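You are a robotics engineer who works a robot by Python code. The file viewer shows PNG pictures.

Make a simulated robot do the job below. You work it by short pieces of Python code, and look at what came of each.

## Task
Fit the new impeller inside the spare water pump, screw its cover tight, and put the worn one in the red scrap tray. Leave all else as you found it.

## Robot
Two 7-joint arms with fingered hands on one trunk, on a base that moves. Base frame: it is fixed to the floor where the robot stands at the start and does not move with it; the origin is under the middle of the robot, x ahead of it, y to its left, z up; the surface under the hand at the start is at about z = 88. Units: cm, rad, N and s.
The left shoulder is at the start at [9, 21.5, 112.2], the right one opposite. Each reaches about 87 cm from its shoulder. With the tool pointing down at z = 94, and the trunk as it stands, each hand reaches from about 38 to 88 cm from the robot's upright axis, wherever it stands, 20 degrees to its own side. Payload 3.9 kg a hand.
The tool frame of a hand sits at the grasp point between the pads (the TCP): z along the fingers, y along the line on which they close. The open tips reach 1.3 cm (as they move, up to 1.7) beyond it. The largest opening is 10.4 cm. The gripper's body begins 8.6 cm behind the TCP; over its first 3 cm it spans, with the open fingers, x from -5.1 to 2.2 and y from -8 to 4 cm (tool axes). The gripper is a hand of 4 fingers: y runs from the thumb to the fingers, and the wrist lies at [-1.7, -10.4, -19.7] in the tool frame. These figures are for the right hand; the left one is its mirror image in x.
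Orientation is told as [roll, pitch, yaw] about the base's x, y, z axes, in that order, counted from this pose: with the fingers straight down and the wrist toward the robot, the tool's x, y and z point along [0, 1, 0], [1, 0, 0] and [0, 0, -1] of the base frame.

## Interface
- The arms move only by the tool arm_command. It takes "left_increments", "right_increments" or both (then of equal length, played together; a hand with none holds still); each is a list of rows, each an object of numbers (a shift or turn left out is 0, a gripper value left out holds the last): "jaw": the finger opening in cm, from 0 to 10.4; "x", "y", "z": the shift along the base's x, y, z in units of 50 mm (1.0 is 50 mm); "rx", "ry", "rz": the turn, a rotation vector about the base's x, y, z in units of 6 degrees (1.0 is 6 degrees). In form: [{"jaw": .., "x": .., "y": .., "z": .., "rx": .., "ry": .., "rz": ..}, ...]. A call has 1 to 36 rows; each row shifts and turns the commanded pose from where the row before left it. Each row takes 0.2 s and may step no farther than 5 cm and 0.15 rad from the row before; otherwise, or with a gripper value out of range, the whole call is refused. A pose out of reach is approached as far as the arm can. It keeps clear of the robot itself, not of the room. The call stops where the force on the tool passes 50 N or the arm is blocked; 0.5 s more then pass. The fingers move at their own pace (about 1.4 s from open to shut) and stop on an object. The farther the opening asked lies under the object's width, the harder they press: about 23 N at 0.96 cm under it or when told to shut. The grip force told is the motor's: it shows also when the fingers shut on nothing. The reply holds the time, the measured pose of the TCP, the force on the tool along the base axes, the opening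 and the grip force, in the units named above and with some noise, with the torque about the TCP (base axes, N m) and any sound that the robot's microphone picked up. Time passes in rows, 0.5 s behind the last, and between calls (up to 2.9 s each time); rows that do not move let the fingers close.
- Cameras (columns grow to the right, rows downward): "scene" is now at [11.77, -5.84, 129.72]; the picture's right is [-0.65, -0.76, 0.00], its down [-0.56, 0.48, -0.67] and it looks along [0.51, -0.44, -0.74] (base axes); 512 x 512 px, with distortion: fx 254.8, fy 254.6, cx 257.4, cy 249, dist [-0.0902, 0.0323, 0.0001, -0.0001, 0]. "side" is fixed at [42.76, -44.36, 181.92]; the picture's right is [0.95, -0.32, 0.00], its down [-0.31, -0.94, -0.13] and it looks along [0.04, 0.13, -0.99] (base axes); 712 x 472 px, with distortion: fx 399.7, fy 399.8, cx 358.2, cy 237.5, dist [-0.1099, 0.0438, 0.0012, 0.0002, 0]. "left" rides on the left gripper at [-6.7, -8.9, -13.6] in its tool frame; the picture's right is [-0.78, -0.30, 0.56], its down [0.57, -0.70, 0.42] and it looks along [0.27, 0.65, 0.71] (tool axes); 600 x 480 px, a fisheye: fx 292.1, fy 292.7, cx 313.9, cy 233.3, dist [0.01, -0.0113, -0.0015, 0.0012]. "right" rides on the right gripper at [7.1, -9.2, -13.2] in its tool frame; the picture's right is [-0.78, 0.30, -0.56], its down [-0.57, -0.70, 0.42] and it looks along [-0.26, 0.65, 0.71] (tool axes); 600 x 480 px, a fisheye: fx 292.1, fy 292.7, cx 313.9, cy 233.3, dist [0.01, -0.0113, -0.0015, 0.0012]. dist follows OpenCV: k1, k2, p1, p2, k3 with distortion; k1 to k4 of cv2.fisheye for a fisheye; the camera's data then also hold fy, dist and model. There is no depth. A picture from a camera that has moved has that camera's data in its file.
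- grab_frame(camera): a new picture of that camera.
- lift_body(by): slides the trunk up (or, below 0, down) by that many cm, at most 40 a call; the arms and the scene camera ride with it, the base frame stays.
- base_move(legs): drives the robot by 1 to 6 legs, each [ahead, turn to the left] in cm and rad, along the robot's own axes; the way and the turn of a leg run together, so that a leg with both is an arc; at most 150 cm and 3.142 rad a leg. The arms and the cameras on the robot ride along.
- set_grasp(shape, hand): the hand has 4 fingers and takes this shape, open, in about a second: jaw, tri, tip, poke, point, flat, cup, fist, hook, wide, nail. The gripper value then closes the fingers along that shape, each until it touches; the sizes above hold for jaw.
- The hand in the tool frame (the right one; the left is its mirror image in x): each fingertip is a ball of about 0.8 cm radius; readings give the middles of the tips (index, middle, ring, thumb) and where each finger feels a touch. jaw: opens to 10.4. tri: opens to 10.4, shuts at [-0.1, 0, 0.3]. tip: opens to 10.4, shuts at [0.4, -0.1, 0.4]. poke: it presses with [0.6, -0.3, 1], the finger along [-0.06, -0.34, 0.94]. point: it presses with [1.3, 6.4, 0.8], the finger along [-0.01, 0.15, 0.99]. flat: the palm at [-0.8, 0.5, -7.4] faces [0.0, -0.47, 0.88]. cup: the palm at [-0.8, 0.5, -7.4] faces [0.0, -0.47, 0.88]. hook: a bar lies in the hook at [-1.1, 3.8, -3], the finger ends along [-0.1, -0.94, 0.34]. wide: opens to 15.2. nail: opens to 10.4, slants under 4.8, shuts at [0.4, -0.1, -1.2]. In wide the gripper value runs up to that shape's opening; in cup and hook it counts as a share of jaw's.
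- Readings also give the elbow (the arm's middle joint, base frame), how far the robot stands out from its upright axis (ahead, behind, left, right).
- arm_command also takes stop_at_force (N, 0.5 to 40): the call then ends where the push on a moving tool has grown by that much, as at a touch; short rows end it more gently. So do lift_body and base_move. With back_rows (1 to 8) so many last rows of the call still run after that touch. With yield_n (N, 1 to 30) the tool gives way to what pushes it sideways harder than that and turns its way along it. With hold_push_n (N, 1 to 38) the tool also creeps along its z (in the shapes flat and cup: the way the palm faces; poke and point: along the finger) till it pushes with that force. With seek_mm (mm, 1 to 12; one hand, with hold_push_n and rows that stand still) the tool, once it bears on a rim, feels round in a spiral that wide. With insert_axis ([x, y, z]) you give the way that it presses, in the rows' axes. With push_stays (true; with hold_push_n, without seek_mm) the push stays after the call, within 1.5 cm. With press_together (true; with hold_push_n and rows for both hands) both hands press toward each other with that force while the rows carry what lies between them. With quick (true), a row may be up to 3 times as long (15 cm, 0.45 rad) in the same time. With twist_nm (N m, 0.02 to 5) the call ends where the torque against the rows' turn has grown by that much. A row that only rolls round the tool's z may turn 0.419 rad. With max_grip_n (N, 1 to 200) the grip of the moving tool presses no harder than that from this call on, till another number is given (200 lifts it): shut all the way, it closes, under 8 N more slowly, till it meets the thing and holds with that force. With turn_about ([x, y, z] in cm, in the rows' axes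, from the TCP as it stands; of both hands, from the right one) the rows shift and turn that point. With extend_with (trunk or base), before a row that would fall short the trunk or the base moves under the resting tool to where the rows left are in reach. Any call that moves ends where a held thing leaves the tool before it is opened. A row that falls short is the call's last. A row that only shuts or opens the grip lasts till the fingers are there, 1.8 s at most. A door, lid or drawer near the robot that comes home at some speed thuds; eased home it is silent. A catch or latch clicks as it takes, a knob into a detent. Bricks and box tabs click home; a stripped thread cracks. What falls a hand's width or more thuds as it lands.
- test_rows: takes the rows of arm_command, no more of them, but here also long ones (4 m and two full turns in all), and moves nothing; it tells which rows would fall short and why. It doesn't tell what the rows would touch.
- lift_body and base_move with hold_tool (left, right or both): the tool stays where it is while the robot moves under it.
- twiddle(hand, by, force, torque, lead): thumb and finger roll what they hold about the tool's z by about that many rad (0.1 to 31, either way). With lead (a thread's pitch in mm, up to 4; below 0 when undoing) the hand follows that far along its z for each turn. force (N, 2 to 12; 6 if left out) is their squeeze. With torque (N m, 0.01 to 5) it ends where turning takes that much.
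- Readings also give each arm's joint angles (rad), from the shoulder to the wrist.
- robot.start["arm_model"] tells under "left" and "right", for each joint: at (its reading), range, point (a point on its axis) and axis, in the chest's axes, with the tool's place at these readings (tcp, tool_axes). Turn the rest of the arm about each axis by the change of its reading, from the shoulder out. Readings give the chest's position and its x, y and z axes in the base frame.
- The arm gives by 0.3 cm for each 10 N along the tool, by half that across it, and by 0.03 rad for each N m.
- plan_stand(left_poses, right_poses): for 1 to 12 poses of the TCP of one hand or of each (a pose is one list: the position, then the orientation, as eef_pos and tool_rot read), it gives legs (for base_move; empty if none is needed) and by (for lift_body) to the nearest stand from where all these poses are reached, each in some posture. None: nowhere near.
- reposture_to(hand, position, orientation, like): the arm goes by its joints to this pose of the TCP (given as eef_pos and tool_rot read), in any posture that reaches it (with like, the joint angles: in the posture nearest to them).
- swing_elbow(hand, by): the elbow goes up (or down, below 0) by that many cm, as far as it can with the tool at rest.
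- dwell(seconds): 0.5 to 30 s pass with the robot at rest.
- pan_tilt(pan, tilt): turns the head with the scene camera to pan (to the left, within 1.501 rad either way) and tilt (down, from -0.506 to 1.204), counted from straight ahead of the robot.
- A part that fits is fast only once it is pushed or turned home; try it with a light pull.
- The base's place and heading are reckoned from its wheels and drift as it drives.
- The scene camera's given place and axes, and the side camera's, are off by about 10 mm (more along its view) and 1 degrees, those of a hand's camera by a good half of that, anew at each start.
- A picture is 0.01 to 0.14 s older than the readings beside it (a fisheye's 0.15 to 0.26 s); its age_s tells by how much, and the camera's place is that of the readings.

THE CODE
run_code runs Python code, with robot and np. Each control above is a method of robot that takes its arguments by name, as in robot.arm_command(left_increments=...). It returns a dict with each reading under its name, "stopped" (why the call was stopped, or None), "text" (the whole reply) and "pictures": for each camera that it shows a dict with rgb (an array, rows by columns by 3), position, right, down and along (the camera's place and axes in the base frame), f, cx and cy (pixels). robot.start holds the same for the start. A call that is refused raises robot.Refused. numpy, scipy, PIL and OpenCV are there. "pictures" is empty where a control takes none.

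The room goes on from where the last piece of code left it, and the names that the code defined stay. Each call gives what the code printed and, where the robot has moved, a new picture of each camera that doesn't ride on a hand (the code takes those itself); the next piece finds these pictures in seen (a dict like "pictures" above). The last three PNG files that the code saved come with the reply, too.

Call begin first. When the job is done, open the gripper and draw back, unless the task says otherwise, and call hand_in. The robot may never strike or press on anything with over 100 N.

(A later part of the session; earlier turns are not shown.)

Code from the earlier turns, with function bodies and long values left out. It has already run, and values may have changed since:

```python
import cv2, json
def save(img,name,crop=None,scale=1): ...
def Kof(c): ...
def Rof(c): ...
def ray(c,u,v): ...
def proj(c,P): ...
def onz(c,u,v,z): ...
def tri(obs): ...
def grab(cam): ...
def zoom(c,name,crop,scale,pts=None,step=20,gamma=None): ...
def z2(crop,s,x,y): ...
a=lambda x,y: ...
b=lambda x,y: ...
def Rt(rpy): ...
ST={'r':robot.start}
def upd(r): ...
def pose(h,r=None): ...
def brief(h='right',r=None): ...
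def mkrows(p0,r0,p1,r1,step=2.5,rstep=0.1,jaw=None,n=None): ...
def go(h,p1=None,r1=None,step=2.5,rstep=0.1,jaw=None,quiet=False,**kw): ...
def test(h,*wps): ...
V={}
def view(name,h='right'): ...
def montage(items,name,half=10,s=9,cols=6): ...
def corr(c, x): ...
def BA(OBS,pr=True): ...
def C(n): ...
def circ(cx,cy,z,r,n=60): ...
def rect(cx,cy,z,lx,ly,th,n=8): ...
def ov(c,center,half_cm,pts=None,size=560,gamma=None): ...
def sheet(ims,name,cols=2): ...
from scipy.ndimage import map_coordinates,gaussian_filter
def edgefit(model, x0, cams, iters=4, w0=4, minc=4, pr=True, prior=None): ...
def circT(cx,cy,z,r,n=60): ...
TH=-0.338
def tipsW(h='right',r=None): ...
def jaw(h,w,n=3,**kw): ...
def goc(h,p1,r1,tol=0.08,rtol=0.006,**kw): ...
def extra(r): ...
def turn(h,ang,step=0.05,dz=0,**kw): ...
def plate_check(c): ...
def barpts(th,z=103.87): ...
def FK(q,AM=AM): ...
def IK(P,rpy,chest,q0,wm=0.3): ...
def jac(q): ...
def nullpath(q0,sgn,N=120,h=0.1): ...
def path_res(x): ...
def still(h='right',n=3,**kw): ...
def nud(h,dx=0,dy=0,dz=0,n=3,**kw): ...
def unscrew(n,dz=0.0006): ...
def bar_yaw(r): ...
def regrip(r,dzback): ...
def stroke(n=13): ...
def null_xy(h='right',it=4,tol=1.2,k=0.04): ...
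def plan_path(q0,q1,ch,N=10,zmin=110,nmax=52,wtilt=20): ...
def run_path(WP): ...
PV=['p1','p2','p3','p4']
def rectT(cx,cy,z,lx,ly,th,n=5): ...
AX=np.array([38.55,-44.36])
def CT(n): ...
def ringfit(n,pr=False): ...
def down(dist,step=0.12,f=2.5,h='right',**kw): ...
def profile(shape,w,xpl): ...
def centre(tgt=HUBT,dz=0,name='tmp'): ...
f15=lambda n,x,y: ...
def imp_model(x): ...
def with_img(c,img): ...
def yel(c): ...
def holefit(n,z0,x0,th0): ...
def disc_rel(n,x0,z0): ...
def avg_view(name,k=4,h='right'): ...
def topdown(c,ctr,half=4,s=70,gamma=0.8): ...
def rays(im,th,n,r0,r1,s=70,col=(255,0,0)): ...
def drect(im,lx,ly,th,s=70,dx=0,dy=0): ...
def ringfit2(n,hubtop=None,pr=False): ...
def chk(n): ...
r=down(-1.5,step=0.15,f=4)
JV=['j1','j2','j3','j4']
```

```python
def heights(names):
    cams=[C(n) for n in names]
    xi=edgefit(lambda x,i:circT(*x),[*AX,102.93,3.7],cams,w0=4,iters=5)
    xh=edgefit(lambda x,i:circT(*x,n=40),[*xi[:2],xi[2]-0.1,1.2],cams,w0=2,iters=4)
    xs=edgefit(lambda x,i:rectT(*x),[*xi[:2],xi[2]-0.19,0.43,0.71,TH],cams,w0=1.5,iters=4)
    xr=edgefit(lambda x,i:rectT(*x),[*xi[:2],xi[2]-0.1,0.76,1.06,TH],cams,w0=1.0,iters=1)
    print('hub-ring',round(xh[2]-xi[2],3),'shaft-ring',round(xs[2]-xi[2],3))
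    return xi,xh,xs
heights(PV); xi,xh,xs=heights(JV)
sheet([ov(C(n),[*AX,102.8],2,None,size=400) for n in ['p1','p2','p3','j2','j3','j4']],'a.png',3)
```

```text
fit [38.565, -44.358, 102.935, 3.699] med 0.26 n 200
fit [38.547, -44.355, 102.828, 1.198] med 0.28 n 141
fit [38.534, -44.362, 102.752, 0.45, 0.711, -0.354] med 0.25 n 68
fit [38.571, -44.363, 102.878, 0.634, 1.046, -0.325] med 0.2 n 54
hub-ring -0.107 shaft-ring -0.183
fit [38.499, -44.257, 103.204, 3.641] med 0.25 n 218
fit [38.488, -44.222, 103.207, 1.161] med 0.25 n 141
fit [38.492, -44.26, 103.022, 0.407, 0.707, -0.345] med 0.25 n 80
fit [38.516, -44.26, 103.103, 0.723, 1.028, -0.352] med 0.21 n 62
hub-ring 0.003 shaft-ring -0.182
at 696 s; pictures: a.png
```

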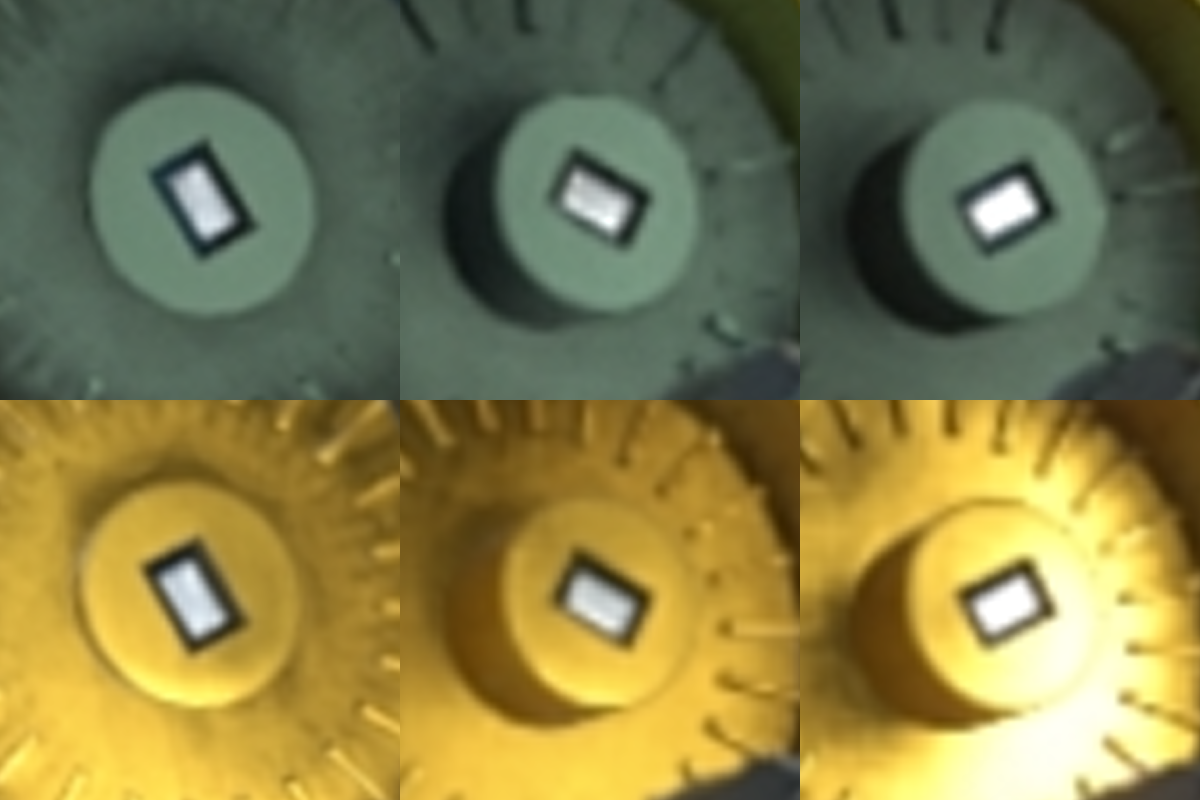

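```python
go('right',[41,-42,108.5],[0,0,0.15],step=2.0,quiet=True)
upd(robot.set_grasp(shape='jaw',hand='right'))
jaw('right',4.5,n=6,max_grip_n=200)
go('right',[43,-30,107],[0,0,0.15],step=2.0,quiet=True); print(ST['r']['right_joint angles'])
go('right',[42,-25.6,101],[0,0,0.15],step=2.0,quiet=True)
go('right',[42,-25.6,95],[0,0,0.15],step=2.0); print(ST['r']['right_joint angles'])
avg_view('k1',2); c=CT('k1'); p_=V['k1']['tcp'][0]
def handmask(c,P):
    hand=np.array([(270,335),(275,310),(295,300),(290,235),(330,195),(380,160),(600,160),(600,480),(380,385),(300,370)],np.float32)
    return np.array([cv2.pointPolygonTest(hand,(float(u),float(v)),False)<0 for u,v in proj(c,P)])
def coverfit(n,x0,z0,pr=True):
    c=CT(n); p_=V[n]['tcp'][0]; H=1.25
    def m(x,i,keep=None):
        P,T=circT(x[0],x[1],x[2],5.2,n=120)
        nrm=(P-x)/5.2; near=((c['position']-P)[:,:2]*nrm[:,:2]).sum(1)>0
        P[near,2]-=H
        P[~near,2]-=0.08
        return (P,T) if keep is None else (P[keep],T[keep])
    keep=handmask(c,m(np.array([*x0,z0]),0)[0])
    x=edgefit(lambda x,i:m(x,i,keep),[*x0,z0],[c],w0=6,iters=7,pr=pr)
    return x,x-p_,m(x,0,keep)[0]
x,d,pts=coverfit('k1',[42,-25.5],89.3); print(d)
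sheet([ov(c,x,7,np.vstack([pts,rect(x[0],x[1],x[2]+1.6,1.4,7.8,0.15),rect(x[0],x[1],x[2],1.4,7.8,0.15)]),size=900)],'a.png',1)
```

```text
right pos [41.16, -42.09, 108.46] rot [0.005, -0.003, 0.147] F [-0.5, 0.3, 1.0] T [-0.02, 0.01, -0.02] w 4.49 g 0.0 stop None
  tips [[1.0, 2.98, 0.38], [-1.09, 3.01, 0.35], [-3.23, 3.13, 0.06], [-0.04, -3.13, 0.28]] touch None
[-0.363, 0.663, -0.065, 2.384, 0.459, -1.223, 0.281]
right pos [41.98, -25.54, 95.0] rot [0.0, 0.003, 0.151] F [0.1, 0.1, 0.1] T [0.01, 0.01, -0.01] w 4.51 g 0.0 stop None
[-0.398, 0.52, -0.318, 2.128, 0.166, -0.942, 0.307]
fit [41.627, -25.678, 89.489] med 0.01 n 77
[-0.33 -0.14 -5.54]
at 711 s; pictures: scene, side, a.png
```

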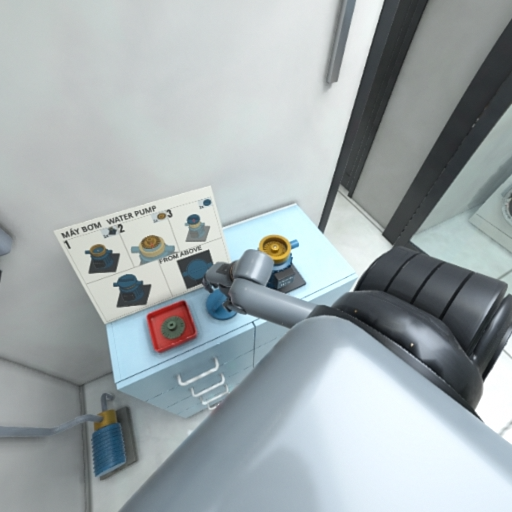

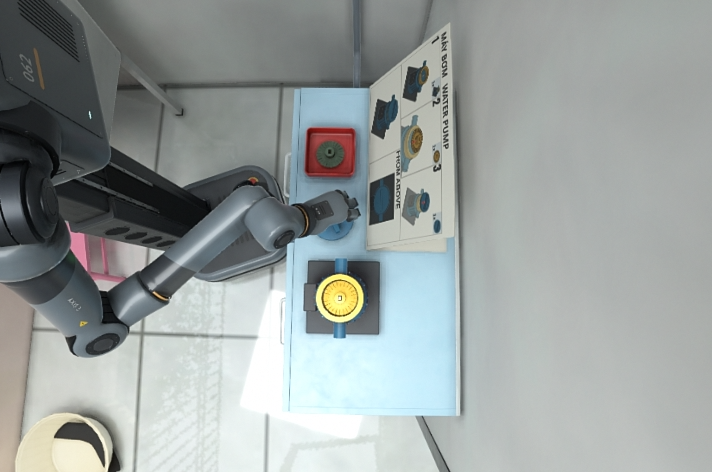

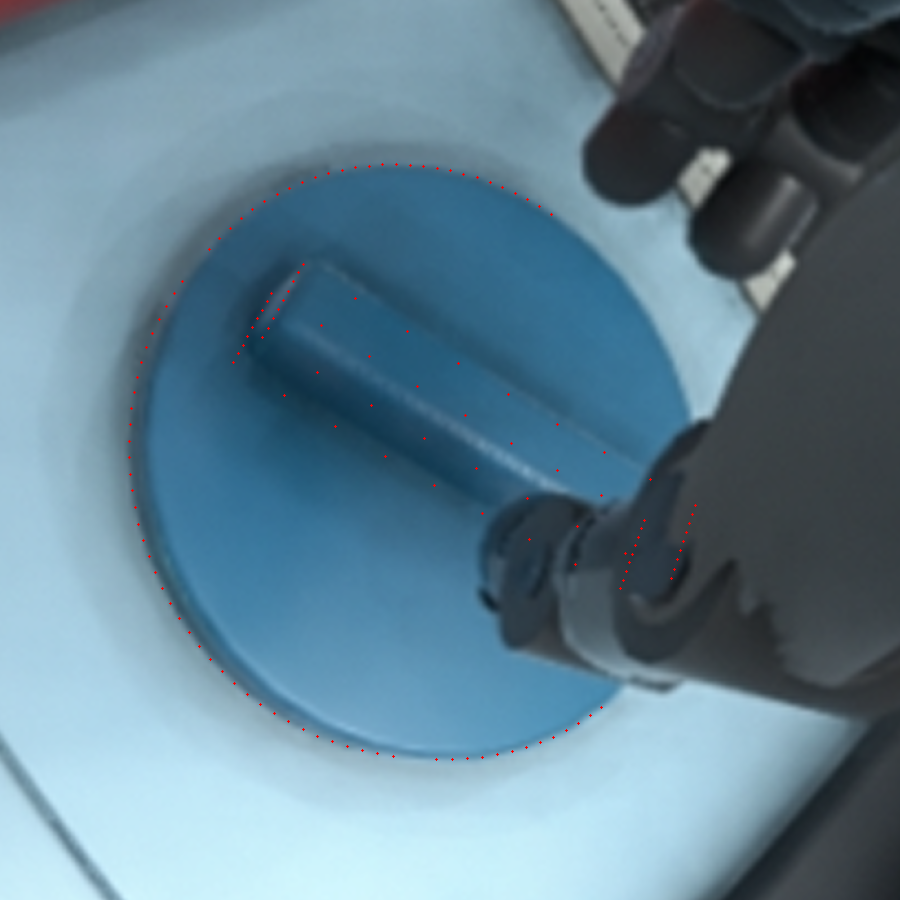

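```python
nud('right',dx=-0.15,dy=-0.13,dz=-2.8)
jaw('right',3.5,n=3)
r=down(2.0,step=0.12,f=2.5)
nud('right',dz=0.15)
r=jaw('right',0,n=7); print(r['right_mean force'])
avg_view('k2',2); x,d,pts=coverfit('k2',pose('right')[0][:2]+[-0.1,0],89.3); print(d)
for i in range(3): r=nud('right',dz=0.4,n=2)
r=down(-3,step=0.6,f=5)
avg_view('k3',3); x3,d3,pts3=coverfit('k3',pose('right')[0][:2]+d[:2],pose('right')[0][2]+d[2]); print(d3,ST['r']['right_mean force'])
sheet([ov(CT('k2'),x,7,pts,size=600),ov(CT('k3'),x3,7,pts3,size=600)],'a.png',2)
```

```text
[41.86, -25.64, 92.1] [0.0, 0.003, 0.151] mF [-0.01, 0.39, -0.2] T [0.01, -0.01, 0.04] w 4.51 g 0.2
right pos [41.87, -25.64, 92.1] rot [0.0, 0.003, 0.151] F [-0.3, 0.2, 0.1] T [0.0, -0.02, 0.02] w 3.56 g 0.0 stop None
  tips [[0.96, 2.53, 0.45], [-1.09, 2.54, 0.42], [-3.2, 2.59, 0.17], [0.0, -2.74, 0.24]] touch None
right pos [41.92, -25.59, 90.51] rot [0.0, 0.003, 0.151] F [-0.3, -0.2, 0.3] T [0.01, 0.03, 0.03] w 3.54 g 0.1 stop stopped in row 16 (right hand): the force on the tool changed by as much as was asked; the commanded pose now lies on the row's line, as far along as the tool got
  touch [None, None, None, [0.37, -3.03, 1.3]]
   >> stopped in row 16 (right hand): the force on the tool changed by as much as was asked; the commanded pose now lies on the row's line, as far along as the tool got
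[41.91, -25.57, 90.66] [0.0, 0.003, 0.151] mF [0.03, -0.11, 0.05] T [0.0, -0.01, -0.02] w 3.52 g 0.0
right pos [41.91, -25.58, 90.64] rot [0.0, 0.001, 0.151] F [-0.4, 0.7, 0.1] T [-0.02, -0.03, 0.02] w 0.67 g 22.9 stop None
  tips [[0.76, 1.06, 0.47], [-1.1, 1.03, 0.35], [-3.0, 0.92, 0.04], [0.01, -1.43, 0.3]] touch [[0.8, 0.56, 0.38], [-1.11, 0.48, 0.4], [-3.03, 0.32, 0.13], [0.01, -0.99, 0.33]]
[-0.03, 0.06, 0.23]
fit [41.645, -25.589, 89.271] med 0.24 n 64
[-0.27 -0.01 -1.37]
[41.92, -25.74, 90.89] [0.0, 0.003, 0.151] mF [-0.35, -0.12, -2.71] T [0.02, 0.03, 0.0] w 0.67 g 22.6
[41.93, -25.63, 91.52] [0.0, 0.003, 0.151] mF [-0.4, -0.08, -3.28] T [0.0, 0.02, -0.02] w 0.72 g 22.5
[41.9, -25.57, 91.9] [0.0, 0.003, 0.151] mF [-0.35, -0.16, -3.21] T [0.03, 0.01, 0.04] w 0.72 g 23.2
right pos [41.79, -25.62, 94.87] rot [0.0, 0.003, 0.151] F [0.0, -0.4, -3.6] T [0.01, 0.0, -0.01] w 0.72 g 22.6 stop None
  touch [[0.78, 0.59, 0.44], [-1.05, 0.58, 0.44], [-2.96, 0.3, -0.01], [-0.11, -0.9, 0.3]]
fit [41.609, -25.588, 93.393] med 0.25 n 62
[-0.26 -0.07 -1.44] [-0.05, 0.01, -3.21]
at 729 s; pictures: scene, side, a.png
```

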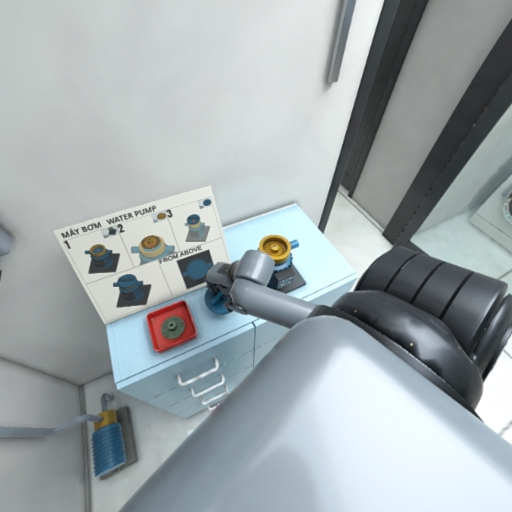

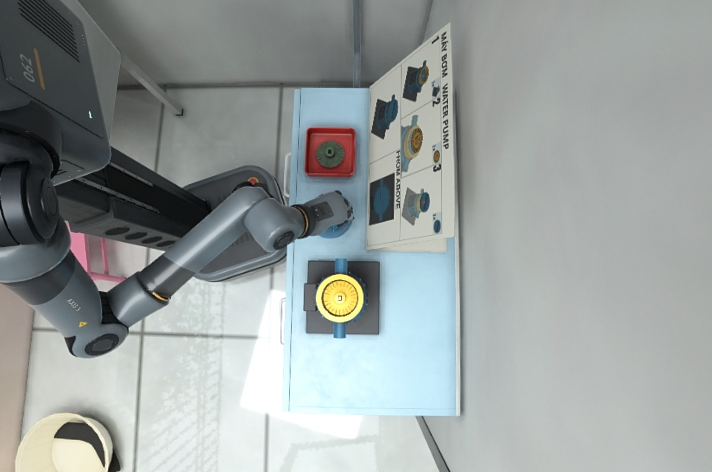

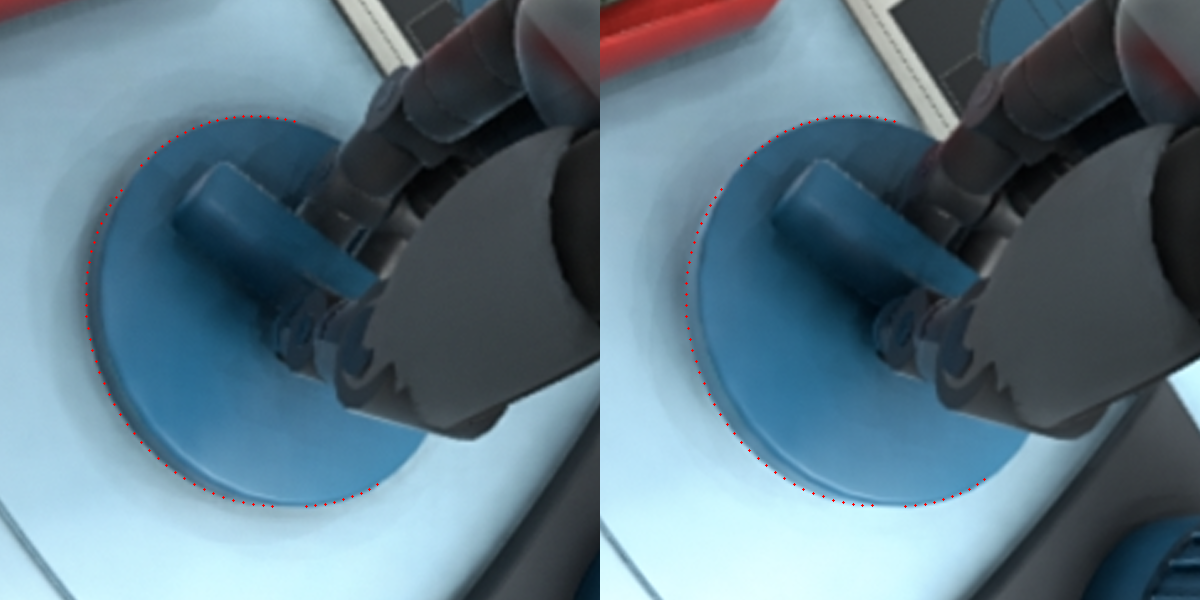

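```python
CVT=Rt([0,0.003,0.151]).T@np.array([-0.26,-0.05,-1.42]); print(CVT)
x9,d9,_=coverfit('t9',AX,106); print('check at lift-off',x9)
GC=[0,0,-0.15]
go('right',[42.5,-27,104],[0,0,0.15],step=1.5,quiet=True)
go('right',[43,-30,108.5],[0,0,0.1],step=1.5,quiet=True); print(ST['r']['right_joint angles'])
go('right',[*(AX-(Rt(GC)@CVT)[:2]),111],GC,step=1.5); print(ST['r']['right_joint angles'],ST['r']['right_touch'])
def ringfit3(n):
    c=CT(n); p_,r_=V[n]['tcp']; R=Rt(r_); hp=p_+R@CVT
    a,b=circT(*AX,102.93,3.70,n=120); a2,b2=circT(*AX,102.93,4.755,n=120); P=np.vstack([a,a2]); uv=proj(c,P)
    hull=cv2.convexHull(proj(c,np.vstack([circ(hp[0],hp[1],hp[2]-1.3,5.5),circ(hp[0],hp[1],hp[2],5.5)])).astype(np.float32))
    keep=np.array([cv2.pointPolygonTest(hull,(float(u),float(v)),False)<0 for u,v in uv])&handmask(c,P)
    def m(x,i):
        a,b=circT(*x,3.70,n=120); a2,b2=circT(*x,4.755,n=120); return np.vstack([a,a2])[keep],np.vstack([b,b2])[keep]
    x=edgefit(m,[*AX,102.93],[c],w0=4,iters=6,prior=lambda x:[(x[2]-102.93)*4])
    print('ring',x,'cover',hp,'err',(x-hp))
    return x,hp,m(x,0)[0]
avg_view('m1',3); x,hp,pts=ringfit3('m1')
sheet([ov(CT('m1'),[*AX,105],8,np.vstack([pts,circ(*hp,5.2)]),size=900)],'a.png',1)
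```

```text
[-0.01 -0.26  1.42]
fit [38.295, -44.464, 106.092] med 0.25 n 65
check at lift-off [ 38.29 -44.46 106.09]
[-0.354, 0.656, -0.052, 2.416, 0.435, -1.267, 0.333]
right pos [38.7, -44.51, 110.97] rot [-0.004, 0.004, -0.153] F [0.7, -0.2, -3.1] T [-0.01, -0.01, -0.02] w 0.66 g 22.8 stop None
[-0.529, 0.648, 0.374, 2.375, 0.658, -1.272, 0.26] [[0.78, 0.58, 0.46], [-1.07, 0.51, 0.44], [-2.95, 0.3, -0.02], [-0.12, -0.85, 0.34]]
fit [38.62, -44.538, 102.974] med 0.02 n 36
ring [ 38.62 -44.54 102.97] cover [ 38.43 -44.49 109.54] err [ 0.19 -0.05 -6.57]
at 739 s; pictures: scene, side, a.png
```

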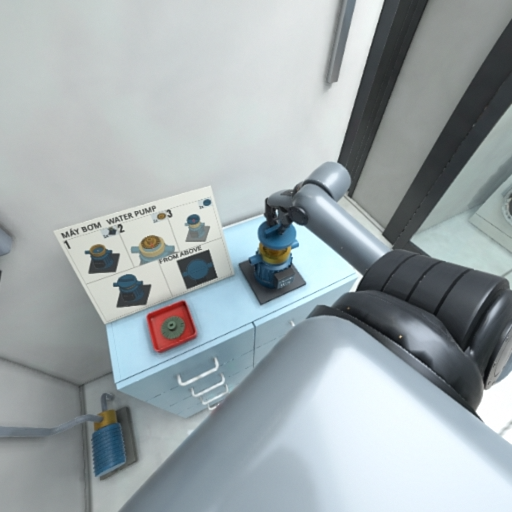

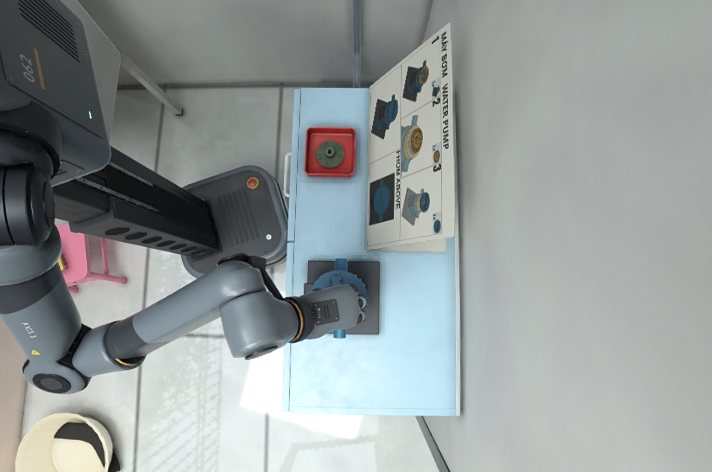

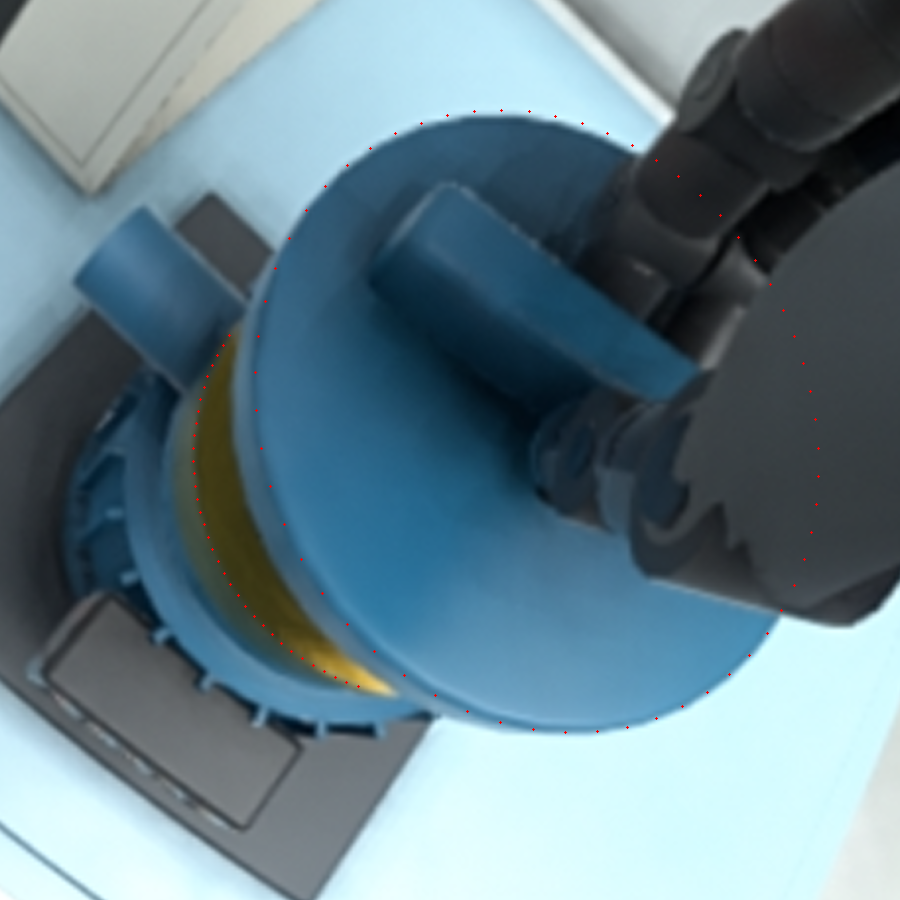

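```python
def platefit(n,pr=False):
    c=CT(n); p_,r_=V[n]['tcp']
    P,T=rectT(38.57,-44.32,88.85,16.8,16.8,TH,n=2)
    R=np.array([[np.cos(TH),-np.sin(TH)],[np.sin(TH),np.cos(TH)]])
    L=[];TT=[]
    for s in np.linspace(-8,8,33):
        for q,t in [((s,-8.4),(1,0)),((s,8.4),(1,0)),((-8.4,s),(0,1)),((8.4,s),(0,1))]:
            L.append([*(R@q),0]); TT.append([*(R@t),0])
    L=np.array(L);TT=np.array(TT); P=L+[38.57,-44.32,88.85]; uv=proj(c,P)
    # keep points with dark inside and light outside
    g=c['rgb'].astype(float).mean(2); out=proj(c,P+L/8.4*0.6); inn=proj(c,P-L/8.4*0.6)
    sm=lambda q:map_coordinates(g,[q[:,1],q[:,0]],order=1,mode='constant')
    sat=c['rgb'][...,2].astype(float)-c['rgb'][...,0]; ss=map_coordinates(sat,[inn[:,1],inn[:,0]],order=1)
    keep=(sm(out)>150)&(sm(inn)<135)&(sm(inn)>20)&(ss<25)&handmask(c,P)
    x=edgefit(lambda x,i:((L+[x[0],x[1],88.85])[keep],TT[keep]),[38.57,-44.32],[c],w0=3,iters=5,pr=pr)
    return x,keep.sum()
for n,z0 in [('t7',103.8),('t8',104.0),('t9',106),('m1',109.5)]:
    xp,k=platefit(n); xc_,dc,_=coverfit(n,AX,z0,pr=False); print(n,'plate',xp,k,'cover',xc_,'cover-plate',xc_[:2]-xp)
for n in ['p2','p5','j3','e1','j1']:
    xp,k=platefit(n); xr_,_=ringfit(n); print(n,'plate',xp,k,'ring',xr_,'ring-plate',xr_[:2]-xp)
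```

```text
t7 plate [ 38.7  -44.19] 59 cover [ 38.68 -44.2  103.7 ] cover-plate [-0.02 -0.01]
t8 plate [ 38.68 -44.24] 66 cover [ 38.65 -44.3  103.98] cover-plate [-0.03 -0.05]
t9 plate [ 38.33 -44.5 ] 66 cover [ 38.29 -44.46 106.09] cover-plate [-0.04  0.04]
m1 plate [ 38.51 -44.36] 67 cover [ 38.42 -44.49 109.48] cover-plate [-0.09 -0.13]
p2 plate [ 38.44 -44.12] 58 ring [ 38.54 -44.35 102.76] ring-plate [ 0.1  -0.23]
p5 plate [ 38.44 -44.31] 61 ring [ 38.55 -44.56 102.94] ring-plate [ 0.12 -0.24]
j3 plate [ 38.49 -44.24] 60 ring [ 38.58 -44.45 102.82] ring-plate [ 0.1  -0.21]
e1 plate [ 38.52 -44.14] 45 ring [ 38.6  -44.38 102.9 ] ring-plate [ 0.08 -0.24]
j1 plate [ 38.53 -44.43] 78 ring [ 38.77 -44.38 102.91] ring-plate [0.24 0.05]
at 739 s; pictures: none, as the robot has not moved
```

```python
nud('right',dx=0.06,dy=0.10,dz=-2.0); nud('right',dz=-2.2)
def cchk(n):
    avg_view(n,3); xp,k=platefit(n); xc_,dc,_=coverfit(n,AX,pose('right')[0][2]-1.42,pr=False); print(n,'plate',xp,k,'cover',xc_,'cover-plate',xc_[:2]-xp,pose('right')); return xc_[:2]-xp
e=cchk('m2')
```

```text
[38.71, -44.1, 108.95] [-0.004, 0.004, -0.151] mF [0.2, 0.14, -3.34] T [0.01, 0.0, 0.0] w 0.7 g 22.7
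[38.75, -44.2, 106.69] [-0.003, 0.007, -0.152] mF [0.03, 0.18, -3.83] T [-0.06, -0.02, -0.02] w 0.7 g 22.7
m2 plate [ 38.47 -44.25] 59 cover [ 38.49 -44.18 105.26] cover-plate [0.02 0.07] (array([ 38.77, -44.19, 106.71]), array([-0.  ,  0.01, -0.15]))
at 744 s; pictures: scene, side
```

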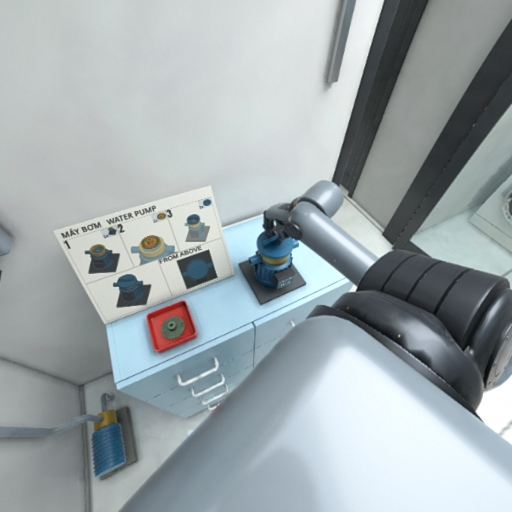

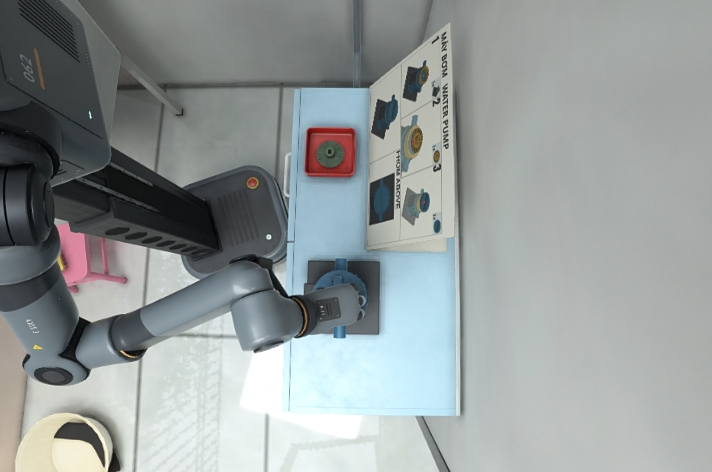

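```python
nud('right',dx=-0.03,dy=-0.07)
r=down(1.6,step=0.08,f=3)
for i in range(5):
    r=nud('right',dz=-0.1)
    if r['right_mean force'][2]>3: break
print(r['right_touch'])
e=cchk('m3')
S=grab('scene'); sheet([ov(S,[*AX,102],9,None,size=600),ov(CT('m3'),[*AX,104],8,None,size=600)],'a.png',2)
```

```text
[38.78, -44.3, 106.64] [-0.003, 0.006, -0.152] mF [-0.1, 0.2, -3.08] T [-0.03, 0.01, 0.02] w 0.7 g 22.6
right pos [38.69, -44.33, 105.8] rot [-0.001, 0.006, -0.152] F [-1.0, 0.9, -2.0] T [0.0, 0.02, -0.01] w 0.7 g 23.2 stop stopped in row 16 (right hand): the force on the tool changed by as much as was asked; the commanded pose now lies on the row's line, as far along as the tool got
  touch [[0.82, 0.66, 0.38], [-1.11, 0.46, 0.38], [-2.96, 0.38, 0.11], [-0.14, -0.82, 0.3]]
   >> stopped in row 16 (right hand): the force on the tool changed by as much as was asked; the commanded pose now lies on the row's line, as far along as the tool got
[38.69, -44.33, 105.79] [-0.001, 0.004, -0.152] mF [-0.83, 0.05, -0.78] T [0.03, -0.02, -0.01] w 0.7 g 22.8
[38.68, -44.33, 105.78] [-0.003, 0.004, -0.152] mF [-0.78, -0.43, 1.81] T [0.04, -0.03, -0.01] w 0.67 g 23.3
[38.68, -44.33, 105.77] [-0.003, 0.004, -0.152] mF [-0.53, -0.18, 2.42] T [0.04, -0.04, 0.0] w 0.67 g 23.3
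[38.68, -44.32, 105.76] [-0.003, 0.004, -0.152] mF [-0.02, -0.67, 4.28] T [0.04, -0.02, -0.05] w 0.67 g 22.9
[[0.79, 0.55, 0.34], [-1.11, 0.52, 0.43], [-2.95, 0.33, 0.06], [-0.1, -0.92, 0.3]]
m3 plate [ 38.48 -44.24] 56 cover [ 38.42 -44.26 104.4 ] cover-plate [-0.06 -0.02] (array([ 38.68, -44.32, 105.76]), array([-0.  ,  0.  , -0.15]))
at 757 s; pictures: scene, side, a.png
```

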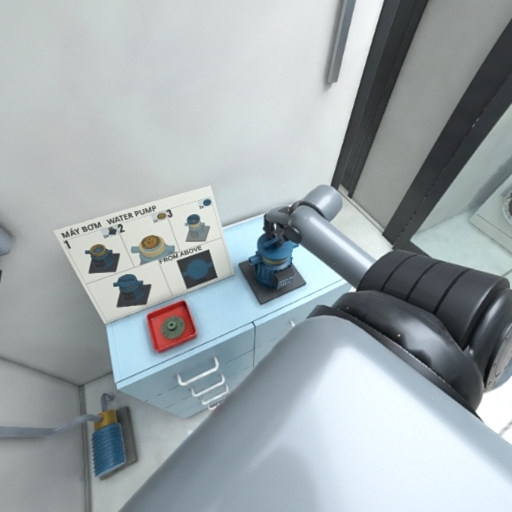

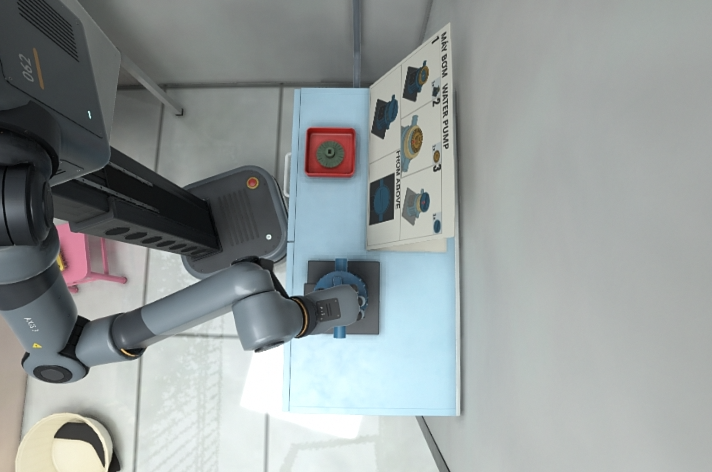

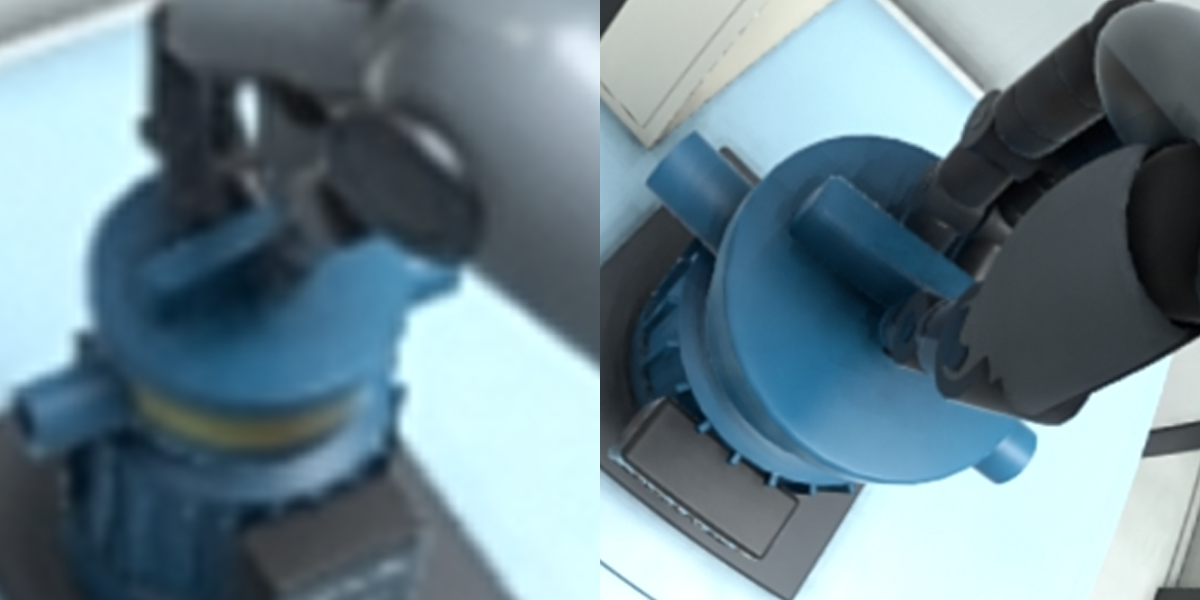

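```python
def screw(ang,per=0.25,tw=0.35,off=CVT,pitch=0.28,ftarget=3.0,verbose=True):
    n=int(np.ceil(ang/per-1e-6)); a_=ang/n; dzx=0
    for i in range(n):
        o=Rt(pose('right')[1])@off
        rows=[{'rz':float(-np.degrees(a_/5)/6),'z':float((-pitch*a_/(2*np.pi)+dzx)/5/5)}]*5+[{}]*3
        r=upd(robot.arm_command(right_increments=rows,twist_nm=tw,turn_about=[float(o[0]),float(o[1]),0.0]))
        F=r.get('right_mean force') or r['right_ft_force']; dzx=float(np.clip((F[2]-ftarget)*0.015,-0.06,0.06))
        if verbose: print(r['right_eef_pos'],r['right_tool_rot'],'mF',F,'T',r['right_wrist_torque'],'w',r['right_width']); 
        extra(r)
        if r['stopped']: break
    return r
r=screw(1.3); print(r['right_touch'],r['right_joint angles'])
```

```text
[38.7, -44.34, 105.75] [-0.001, 0.001, -0.367] mF [-0.11, -0.64, 5.1] T [-0.01, 0.0, 0.13] w 0.7
[38.68, -44.37, 105.75] [-0.004, -0.004, -0.585] mF [-0.7, -1.27, 4.8] T [0.01, -0.02, 0.06] w 0.7
[38.58, -44.42, 105.64] [0.001, -0.005, -0.797] mF [-0.04, -0.75, 4.96] T [0.0, 0.02, 0.06] w 0.72
[38.56, -44.43, 105.64] [0.003, -0.003, -1.019] mF [-0.9, -0.72, 4.54] T [-0.01, 0.02, 0.06] w 0.73
[38.43, -44.28, 105.68] [0.003, -0.004, -1.231] mF [-0.1, -0.27, 5.38] T [-0.01, 0.02, 0.08] w 0.69
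[38.38, -44.28, 105.68] [0.001, 0.001, -1.446] mF [0.55, 0.14, 3.36] T [-0.01, 0.01, 0.08] w 0.69
[[0.74, 0.58, 0.43], [-1.1, 0.5, 0.43], [-3.07, 0.45, 0.08], [-0.1, -0.83, 0.26]] [-0.192, 0.195, 0.079, 2.11, -0.428, -1.773, 1.241]
at 770 s; pictures: scene, side
```

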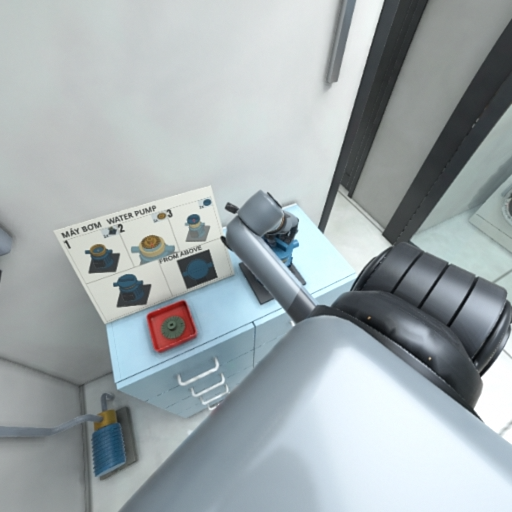

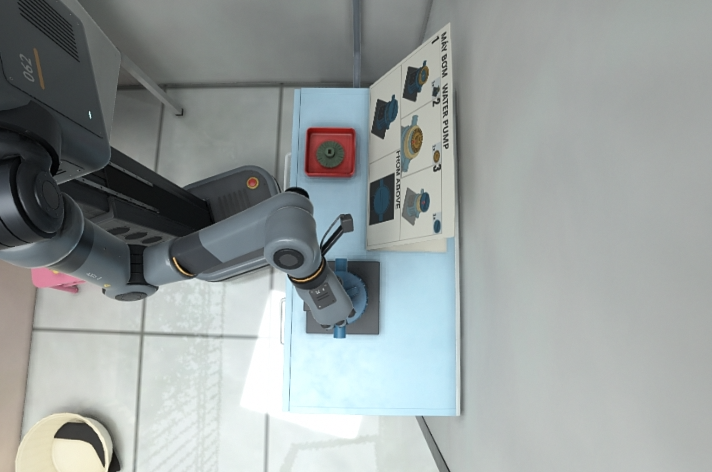

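```python
up=0
for i in range(7):
    r=nud('right',dz=0.12); up+=0.12
    if r['right_mean force'][2]<-6.5: break
print('raised',up)
```

```text
[38.4, -44.29, 105.69] [-0.001, 0.003, -1.448] mF [-0.26, 2.29, 0.97] T [0.03, -0.01, 0.03] w 0.74 g 23.3
[38.4, -44.29, 105.7] [-0.001, 0.001, -1.448] mF [0.79, 2.17, -1.52] T [-0.04, -0.04, 0.05] w 0.74 g 23.0
[38.39, -44.29, 105.71] [-0.001, 0.003, -1.448] mF [0.95, 2.51, -3.8] T [-0.02, -0.05, 0.03] w 0.74 g 23.0
[38.39, -44.29, 105.73] [-0.001, 0.003, -1.448] mF [0.68, 2.7, -6.1] T [0.01, -0.05, 0.01] w 0.74 g 22.8
[38.55, -44.36, 105.75] [-0.001, 0.003, -1.448] mF [0.68, 2.72, -7.98] T [0.0, -0.06, 0.07] w 0.73 g 22.9
raised 0.6
at 777 s; pictures: scene, side
```

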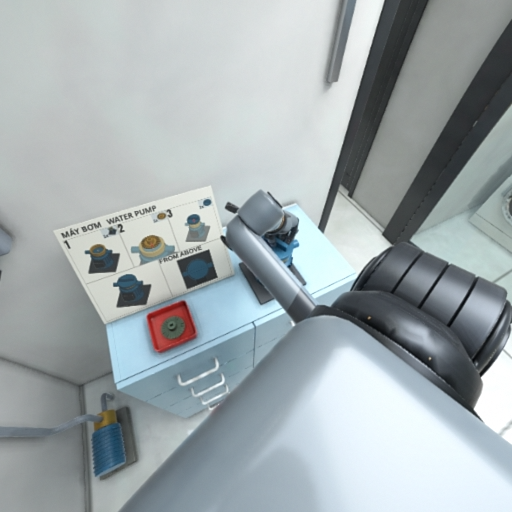

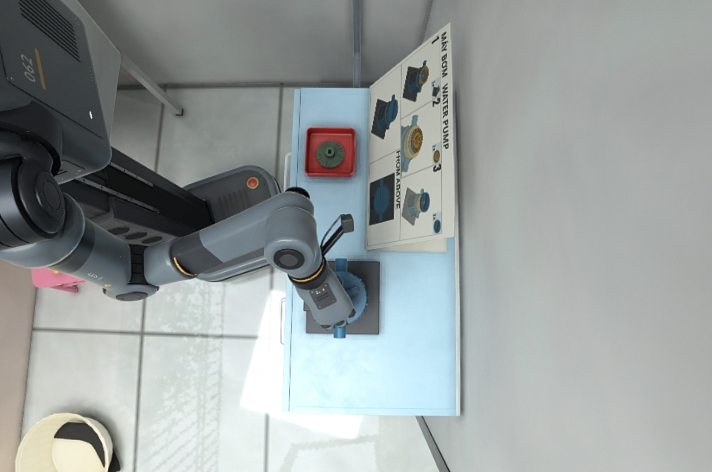

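```python
TOT=[1.26]
def restroke(ang=np.pi,verbose=True,dzback=0.0):
    r=ST['r']; by_=bar_yaw(r); z=pose('right')[0][2]
    if dzback: nud('right',dz=dzback)
    upd(robot.arm_command(right_increments=[{'jaw':4.0}]*4))
    go('right',[*AX,z+3.0],None,step=1,quiet=True)
    y=by_+np.pi; G=[0,0,y]; XY=AX+[0,0.05]-(Rt(G)@np.array([0,-0.22,0]))[:2]
    go('right',[*AX,z+3.0],[0,0,0.1],rstep=0.12,quiet=True)
    go('right',[*XY,z+3.0],G,rstep=0.12,quiet=True)
    r=go('right',[*XY,z+0.6],G,step=0.8,quiet=True); print('q',r['right_joint angles'],r['right_tool_rot'])
    if abs(r['right_tool_rot'][2]-y)>0.03: print('yaw short'); return r
    r=down(1.5,step=0.12,f=2.5)
    if not r['stopped']: print('no touch'); return r
    top=r['right_eef_pos'][2]-max(t[2] for t in r['right_touch'] if t) if r.get('right_touch') else None; print('cover top',top)
    upd(robot.arm_command(right_increments=[{'z':0.03},{}]))
    r=jaw('right',0,n=6)
    if not r.get('right_touch') or sum(t is not None for t in r['right_touch'])<3: print('bad grip'); return r
    r=null_xy(it=2,tol=2)
    t=r['right_touch']; yc=(t[3][1]+np.mean([t[0][1],t[1][1]]))/2
    b0=bar_yaw(r); r=screw(ang,per=0.4,off=np.array([0,yc,0]),ftarget=1.0,verbose=verbose); TOT[0]+=b0-bar_yaw(r)
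    print('total',TOT[0],'q',r['right_joint angles']); return r
r=restroke(dzback=-0.4)
```

```text
[38.55, -44.36, 105.71] [0.002, 0.0, -1.448] mF [1.16, 2.22, -0.68] T [-0.04, -0.03, 0.07] w 0.74 g 22.7
q [-0.152, 1.03, 0.22, 1.77, 1.71, -1.726, -1.536] [0.0, -0.002, 1.653]
right pos [38.52, -44.1, 105.57] rot [0.0, 0.0, 1.653] F [0.5, 0.2, 2.3] T [-0.07, 0.0, -0.02] w 3.97 g 0.0 stop stopped in row 11 (right hand): the force on the tool changed by as much as was asked; the commanded pose now lies on the row's line, as far along as the tool got
  touch [None, None, None, [0.36, -3.26, 1.24]]
   >> stopped in row 11 (right hand): the force on the tool changed by as much as was asked; the commanded pose now lies on the row's line, as far along as the tool got
cover top 104.33
right pos [38.45, -44.17, 105.66] rot [0.0, -0.002, 1.655] F [0.4, -0.3, 0.3] T [0.01, -0.02, 0.07] w 0.82 g 22.9 stop None
  tips [[0.78, 0.99, 0.43], [-1.02, 1.14, 0.36], [-2.98, 1.1, 0.04], [0.01, -1.33, 0.18]] touch [[0.77, 0.64, 0.4], [-1.07, 0.6, 0.44], [-2.99, 0.53, 0.03], [-0.01, -0.84, 0.16]]
[38.5, -44.16, 105.65] [0.005, -0.005, 1.26] mF [0.11, 0.64, 0.38] T [0.02, 0.02, 0.09] w 0.81
[38.63, -44.1, 105.69] [0.004, -0.007, 0.874] mF [-0.2, -0.25, 0.1] T [0.01, 0.01, 0.04] w 0.8
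[38.66, -44.13, 105.66] [0.0, -0.001, 0.476] mF [1.16, 0.79, 1.82] T [-0.02, 0.0, 0.09] w 0.8
[38.67, -44.21, 105.63] [0.002, 0.001, 0.083] mF [0.51, 0.57, 1.61] T [0.03, 0.0, 0.08] w 0.75
[38.66, -44.26, 105.61] [0.002, -0.002, -0.311] mF [2.39, 0.52, 2.91] T [0.03, -0.02, 0.1] w 0.75
[38.66, -44.29, 105.59] [0.002, -0.002, -0.704] mF [1.3, 1.17, 0.4] T [0.0, 0.01, 0.07] w 0.79
[38.64, -44.33, 105.56] [0.006, -0.003, -1.096] mF [1.86, 0.75, 2.6] T [-0.01, 0.02, 0.08] w 0.83
[38.54, -44.31, 105.52] [0.005, -0.003, -1.485] mF [3.06, -0.45, 1.2] T [-0.01, -0.01, 0.09] w 0.83
total 4.383906013658905 q [-0.187, 0.204, 0.068, 2.101, -0.431, -1.792, 1.286]
at 813 s; pictures: scene, side
```

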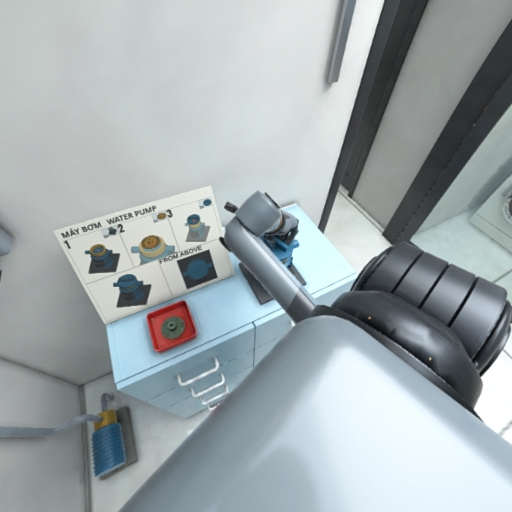

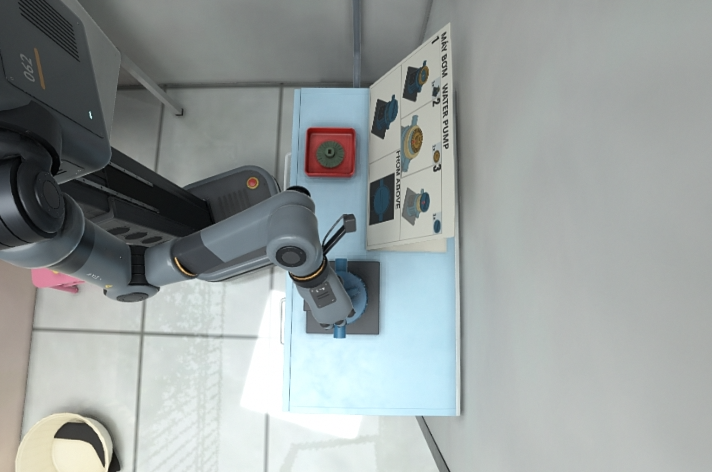

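```python
for k in range(2):
    t0=TOT[0]; r=restroke()
    if r['stopped'] or TOT[0]-t0<2.9: break
```

```text
q [-0.141, 1.025, 0.206, 1.765, 1.702, -1.731, -1.548] [0.002, 0.0, 1.669]
right pos [38.49, -43.93, 105.51] rot [0.002, 0.0, 1.669] F [-0.1, 0.4, 1.2] T [-0.02, 0.04, 0.01] w 3.95 g 0.0 stop stopped in row 8 (right hand): the force on the tool changed by as much as was asked; the commanded pose now lies on the row's line, as far along as the tool got
  touch [[1.37, 2.93, 1.37], None, None, None]
   >> stopped in row 8 (right hand): the force on the tool changed by as much as was asked; the commanded pose now lies on the row's line, as far along as the tool got
cover top 104.14
right pos [38.59, -44.01, 105.52] rot [0.0, 0.001, 1.671] F [-0.2, 0.0, 0.8] T [0.03, 0.01, 0.09] w 0.42 g 22.9 stop None
  tips [[0.68, 0.86, 0.47], [-1.07, 0.87, 0.36], [-2.96, 0.83, 0.02], [-0.06, -1.57, 0.27]] touch [[0.75, 0.39, 0.45], [-1.15, 0.3, 0.4], [-3.05, 0.24, 0.08], [-0.06, -1.01, 0.29]]
[38.61, -43.94, 105.54] [0.003, 0.005, 1.274] mF [0.6, -0.29, 0.16] T [0.02, 0.01, 0.08] w 0.41
[38.65, -44.0, 105.54] [-0.002, 0.005, 0.882] mF [0.82, 0.07, 0.41] T [0.06, 0.02, 0.07] w 0.37
[38.92, -44.16, 105.5] [0.0, 0.005, 0.49] mF [0.59, 0.27, 0.76] T [0.04, 0.01, 0.06] w 0.37
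[38.98, -44.28, 105.62] [0.002, 0.004, 0.096] mF [0.48, 0.02, 0.48] T [0.03, 0.02, 0.06] w 0.37
[38.79, -44.42, 105.42] [0.002, 0.004, -0.294] mF [-0.02, 0.6, 0.98] T [0.04, -0.01, 0.07] w 0.37
[38.82, -44.41, 105.52] [0.003, 0.006, -0.685] mF [-0.33, -1.24, 1.5] T [0.04, -0.03, 0.03] w 0.4
[38.72, -44.57, 105.62] [-0.004, 0.002, -1.081] mF [-0.64, -0.13, 1.37] T [0.04, -0.06, 0.06] w 0.4
[38.51, -44.57, 105.45] [0.004, 0.006, -1.473] mF [-1.01, -0.31, 1.14] T [0.05, -0.01, 0.11] w 0.38
total 7.560368294813645 q [-0.188, 0.225, 0.07, 2.101, -0.4, -1.794, 1.286]
q [-0.159, 0.995, 0.237, 1.773, 1.677, -1.717, -1.503] [0.0, -0.001, 1.601]
right pos [38.52, -43.96, 105.41] rot [0.0, 0.0, 1.601] F [0.4, -0.5, 1.3] T [-0.01, 0.01, 0.01] w 4.07 g 0.0 stop stopped in row 8 (right hand): the force on the tool changed by as much as was asked; the commanded pose now lies on the row's line, as far along as the tool got
  touch [None, [-1.29, 2.6, 1.33], None, [0.48, -3.24, 1.3]]
   >> stopped in row 8 (right hand): the force on the tool changed by as much as was asked; the commanded pose now lies on the row's line, as far along as the tool got
cover top 104.08
right pos [38.37, -44.1, 105.57] rot [0.002, -0.001, 1.597] F [-0.7, 1.2, 0.5] T [0.01, 0.01, 0.08] w 0.73 g 22.8 stop None
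  tips [[0.82, 0.96, 0.39], [-1.12, 1.05, 0.41], [-3.06, 1.14, -0.03], [0.07, -1.4, 0.3]] touch [[0.8, 0.51, 0.41], [-1.0, 0.52, 0.39], [-2.96, 0.64, -0.02], [0.05, -0.93, 0.33]]
[38.53, -44.09, 105.42] [0.003, 0.0, 1.207] mF [-0.28, 0.15, 0.08] T [-0.04, 0.02, 0.09] w 0.73
[38.69, -44.18, 105.55] [0.004, 0.004, 0.811] mF [-0.18, 0.78, -0.01] T [-0.01, 0.01, 0.08] w 0.72
[38.7, -44.08, 105.49] [0.003, 0.002, 0.424] mF [-1.96, 1.34, 0.26] T [0.03, 0.01, 0.05] w 0.72
[38.74, -44.34, 105.47] [0.001, -0.002, 0.028] mF [-2.59, 1.18, 1.93] T [0.05, 0.0, 0.06] w 0.65
[38.59, -44.13, 105.48] [0.002, 0.0, -0.359] mF [-2.07, 1.29, 1.74] T [0.04, -0.01, 0.04] w 0.65
[38.57, -44.17, 105.46] [0.004, -0.003, -0.758] mF [-1.92, 1.38, 2.16] T [0.01, 0.0, 0.07] w 0.62
[38.6, -44.47, 105.36] [0.003, 0.003, -1.148] mF [0.02, 2.82, 0.53] T [-0.03, 0.0, 0.02] w 0.61
[38.53, -44.35, 105.48] [0.005, 0.002, -1.542] mF [-0.33, 0.96, 2.48] T [0.02, 0.01, 0.08] w 0.6
total 10.721115435889534 q [-0.164, 0.194, 0.075, 2.075, -0.449, -1.82, 1.321]
at 879 s; pictures: scene, side
```

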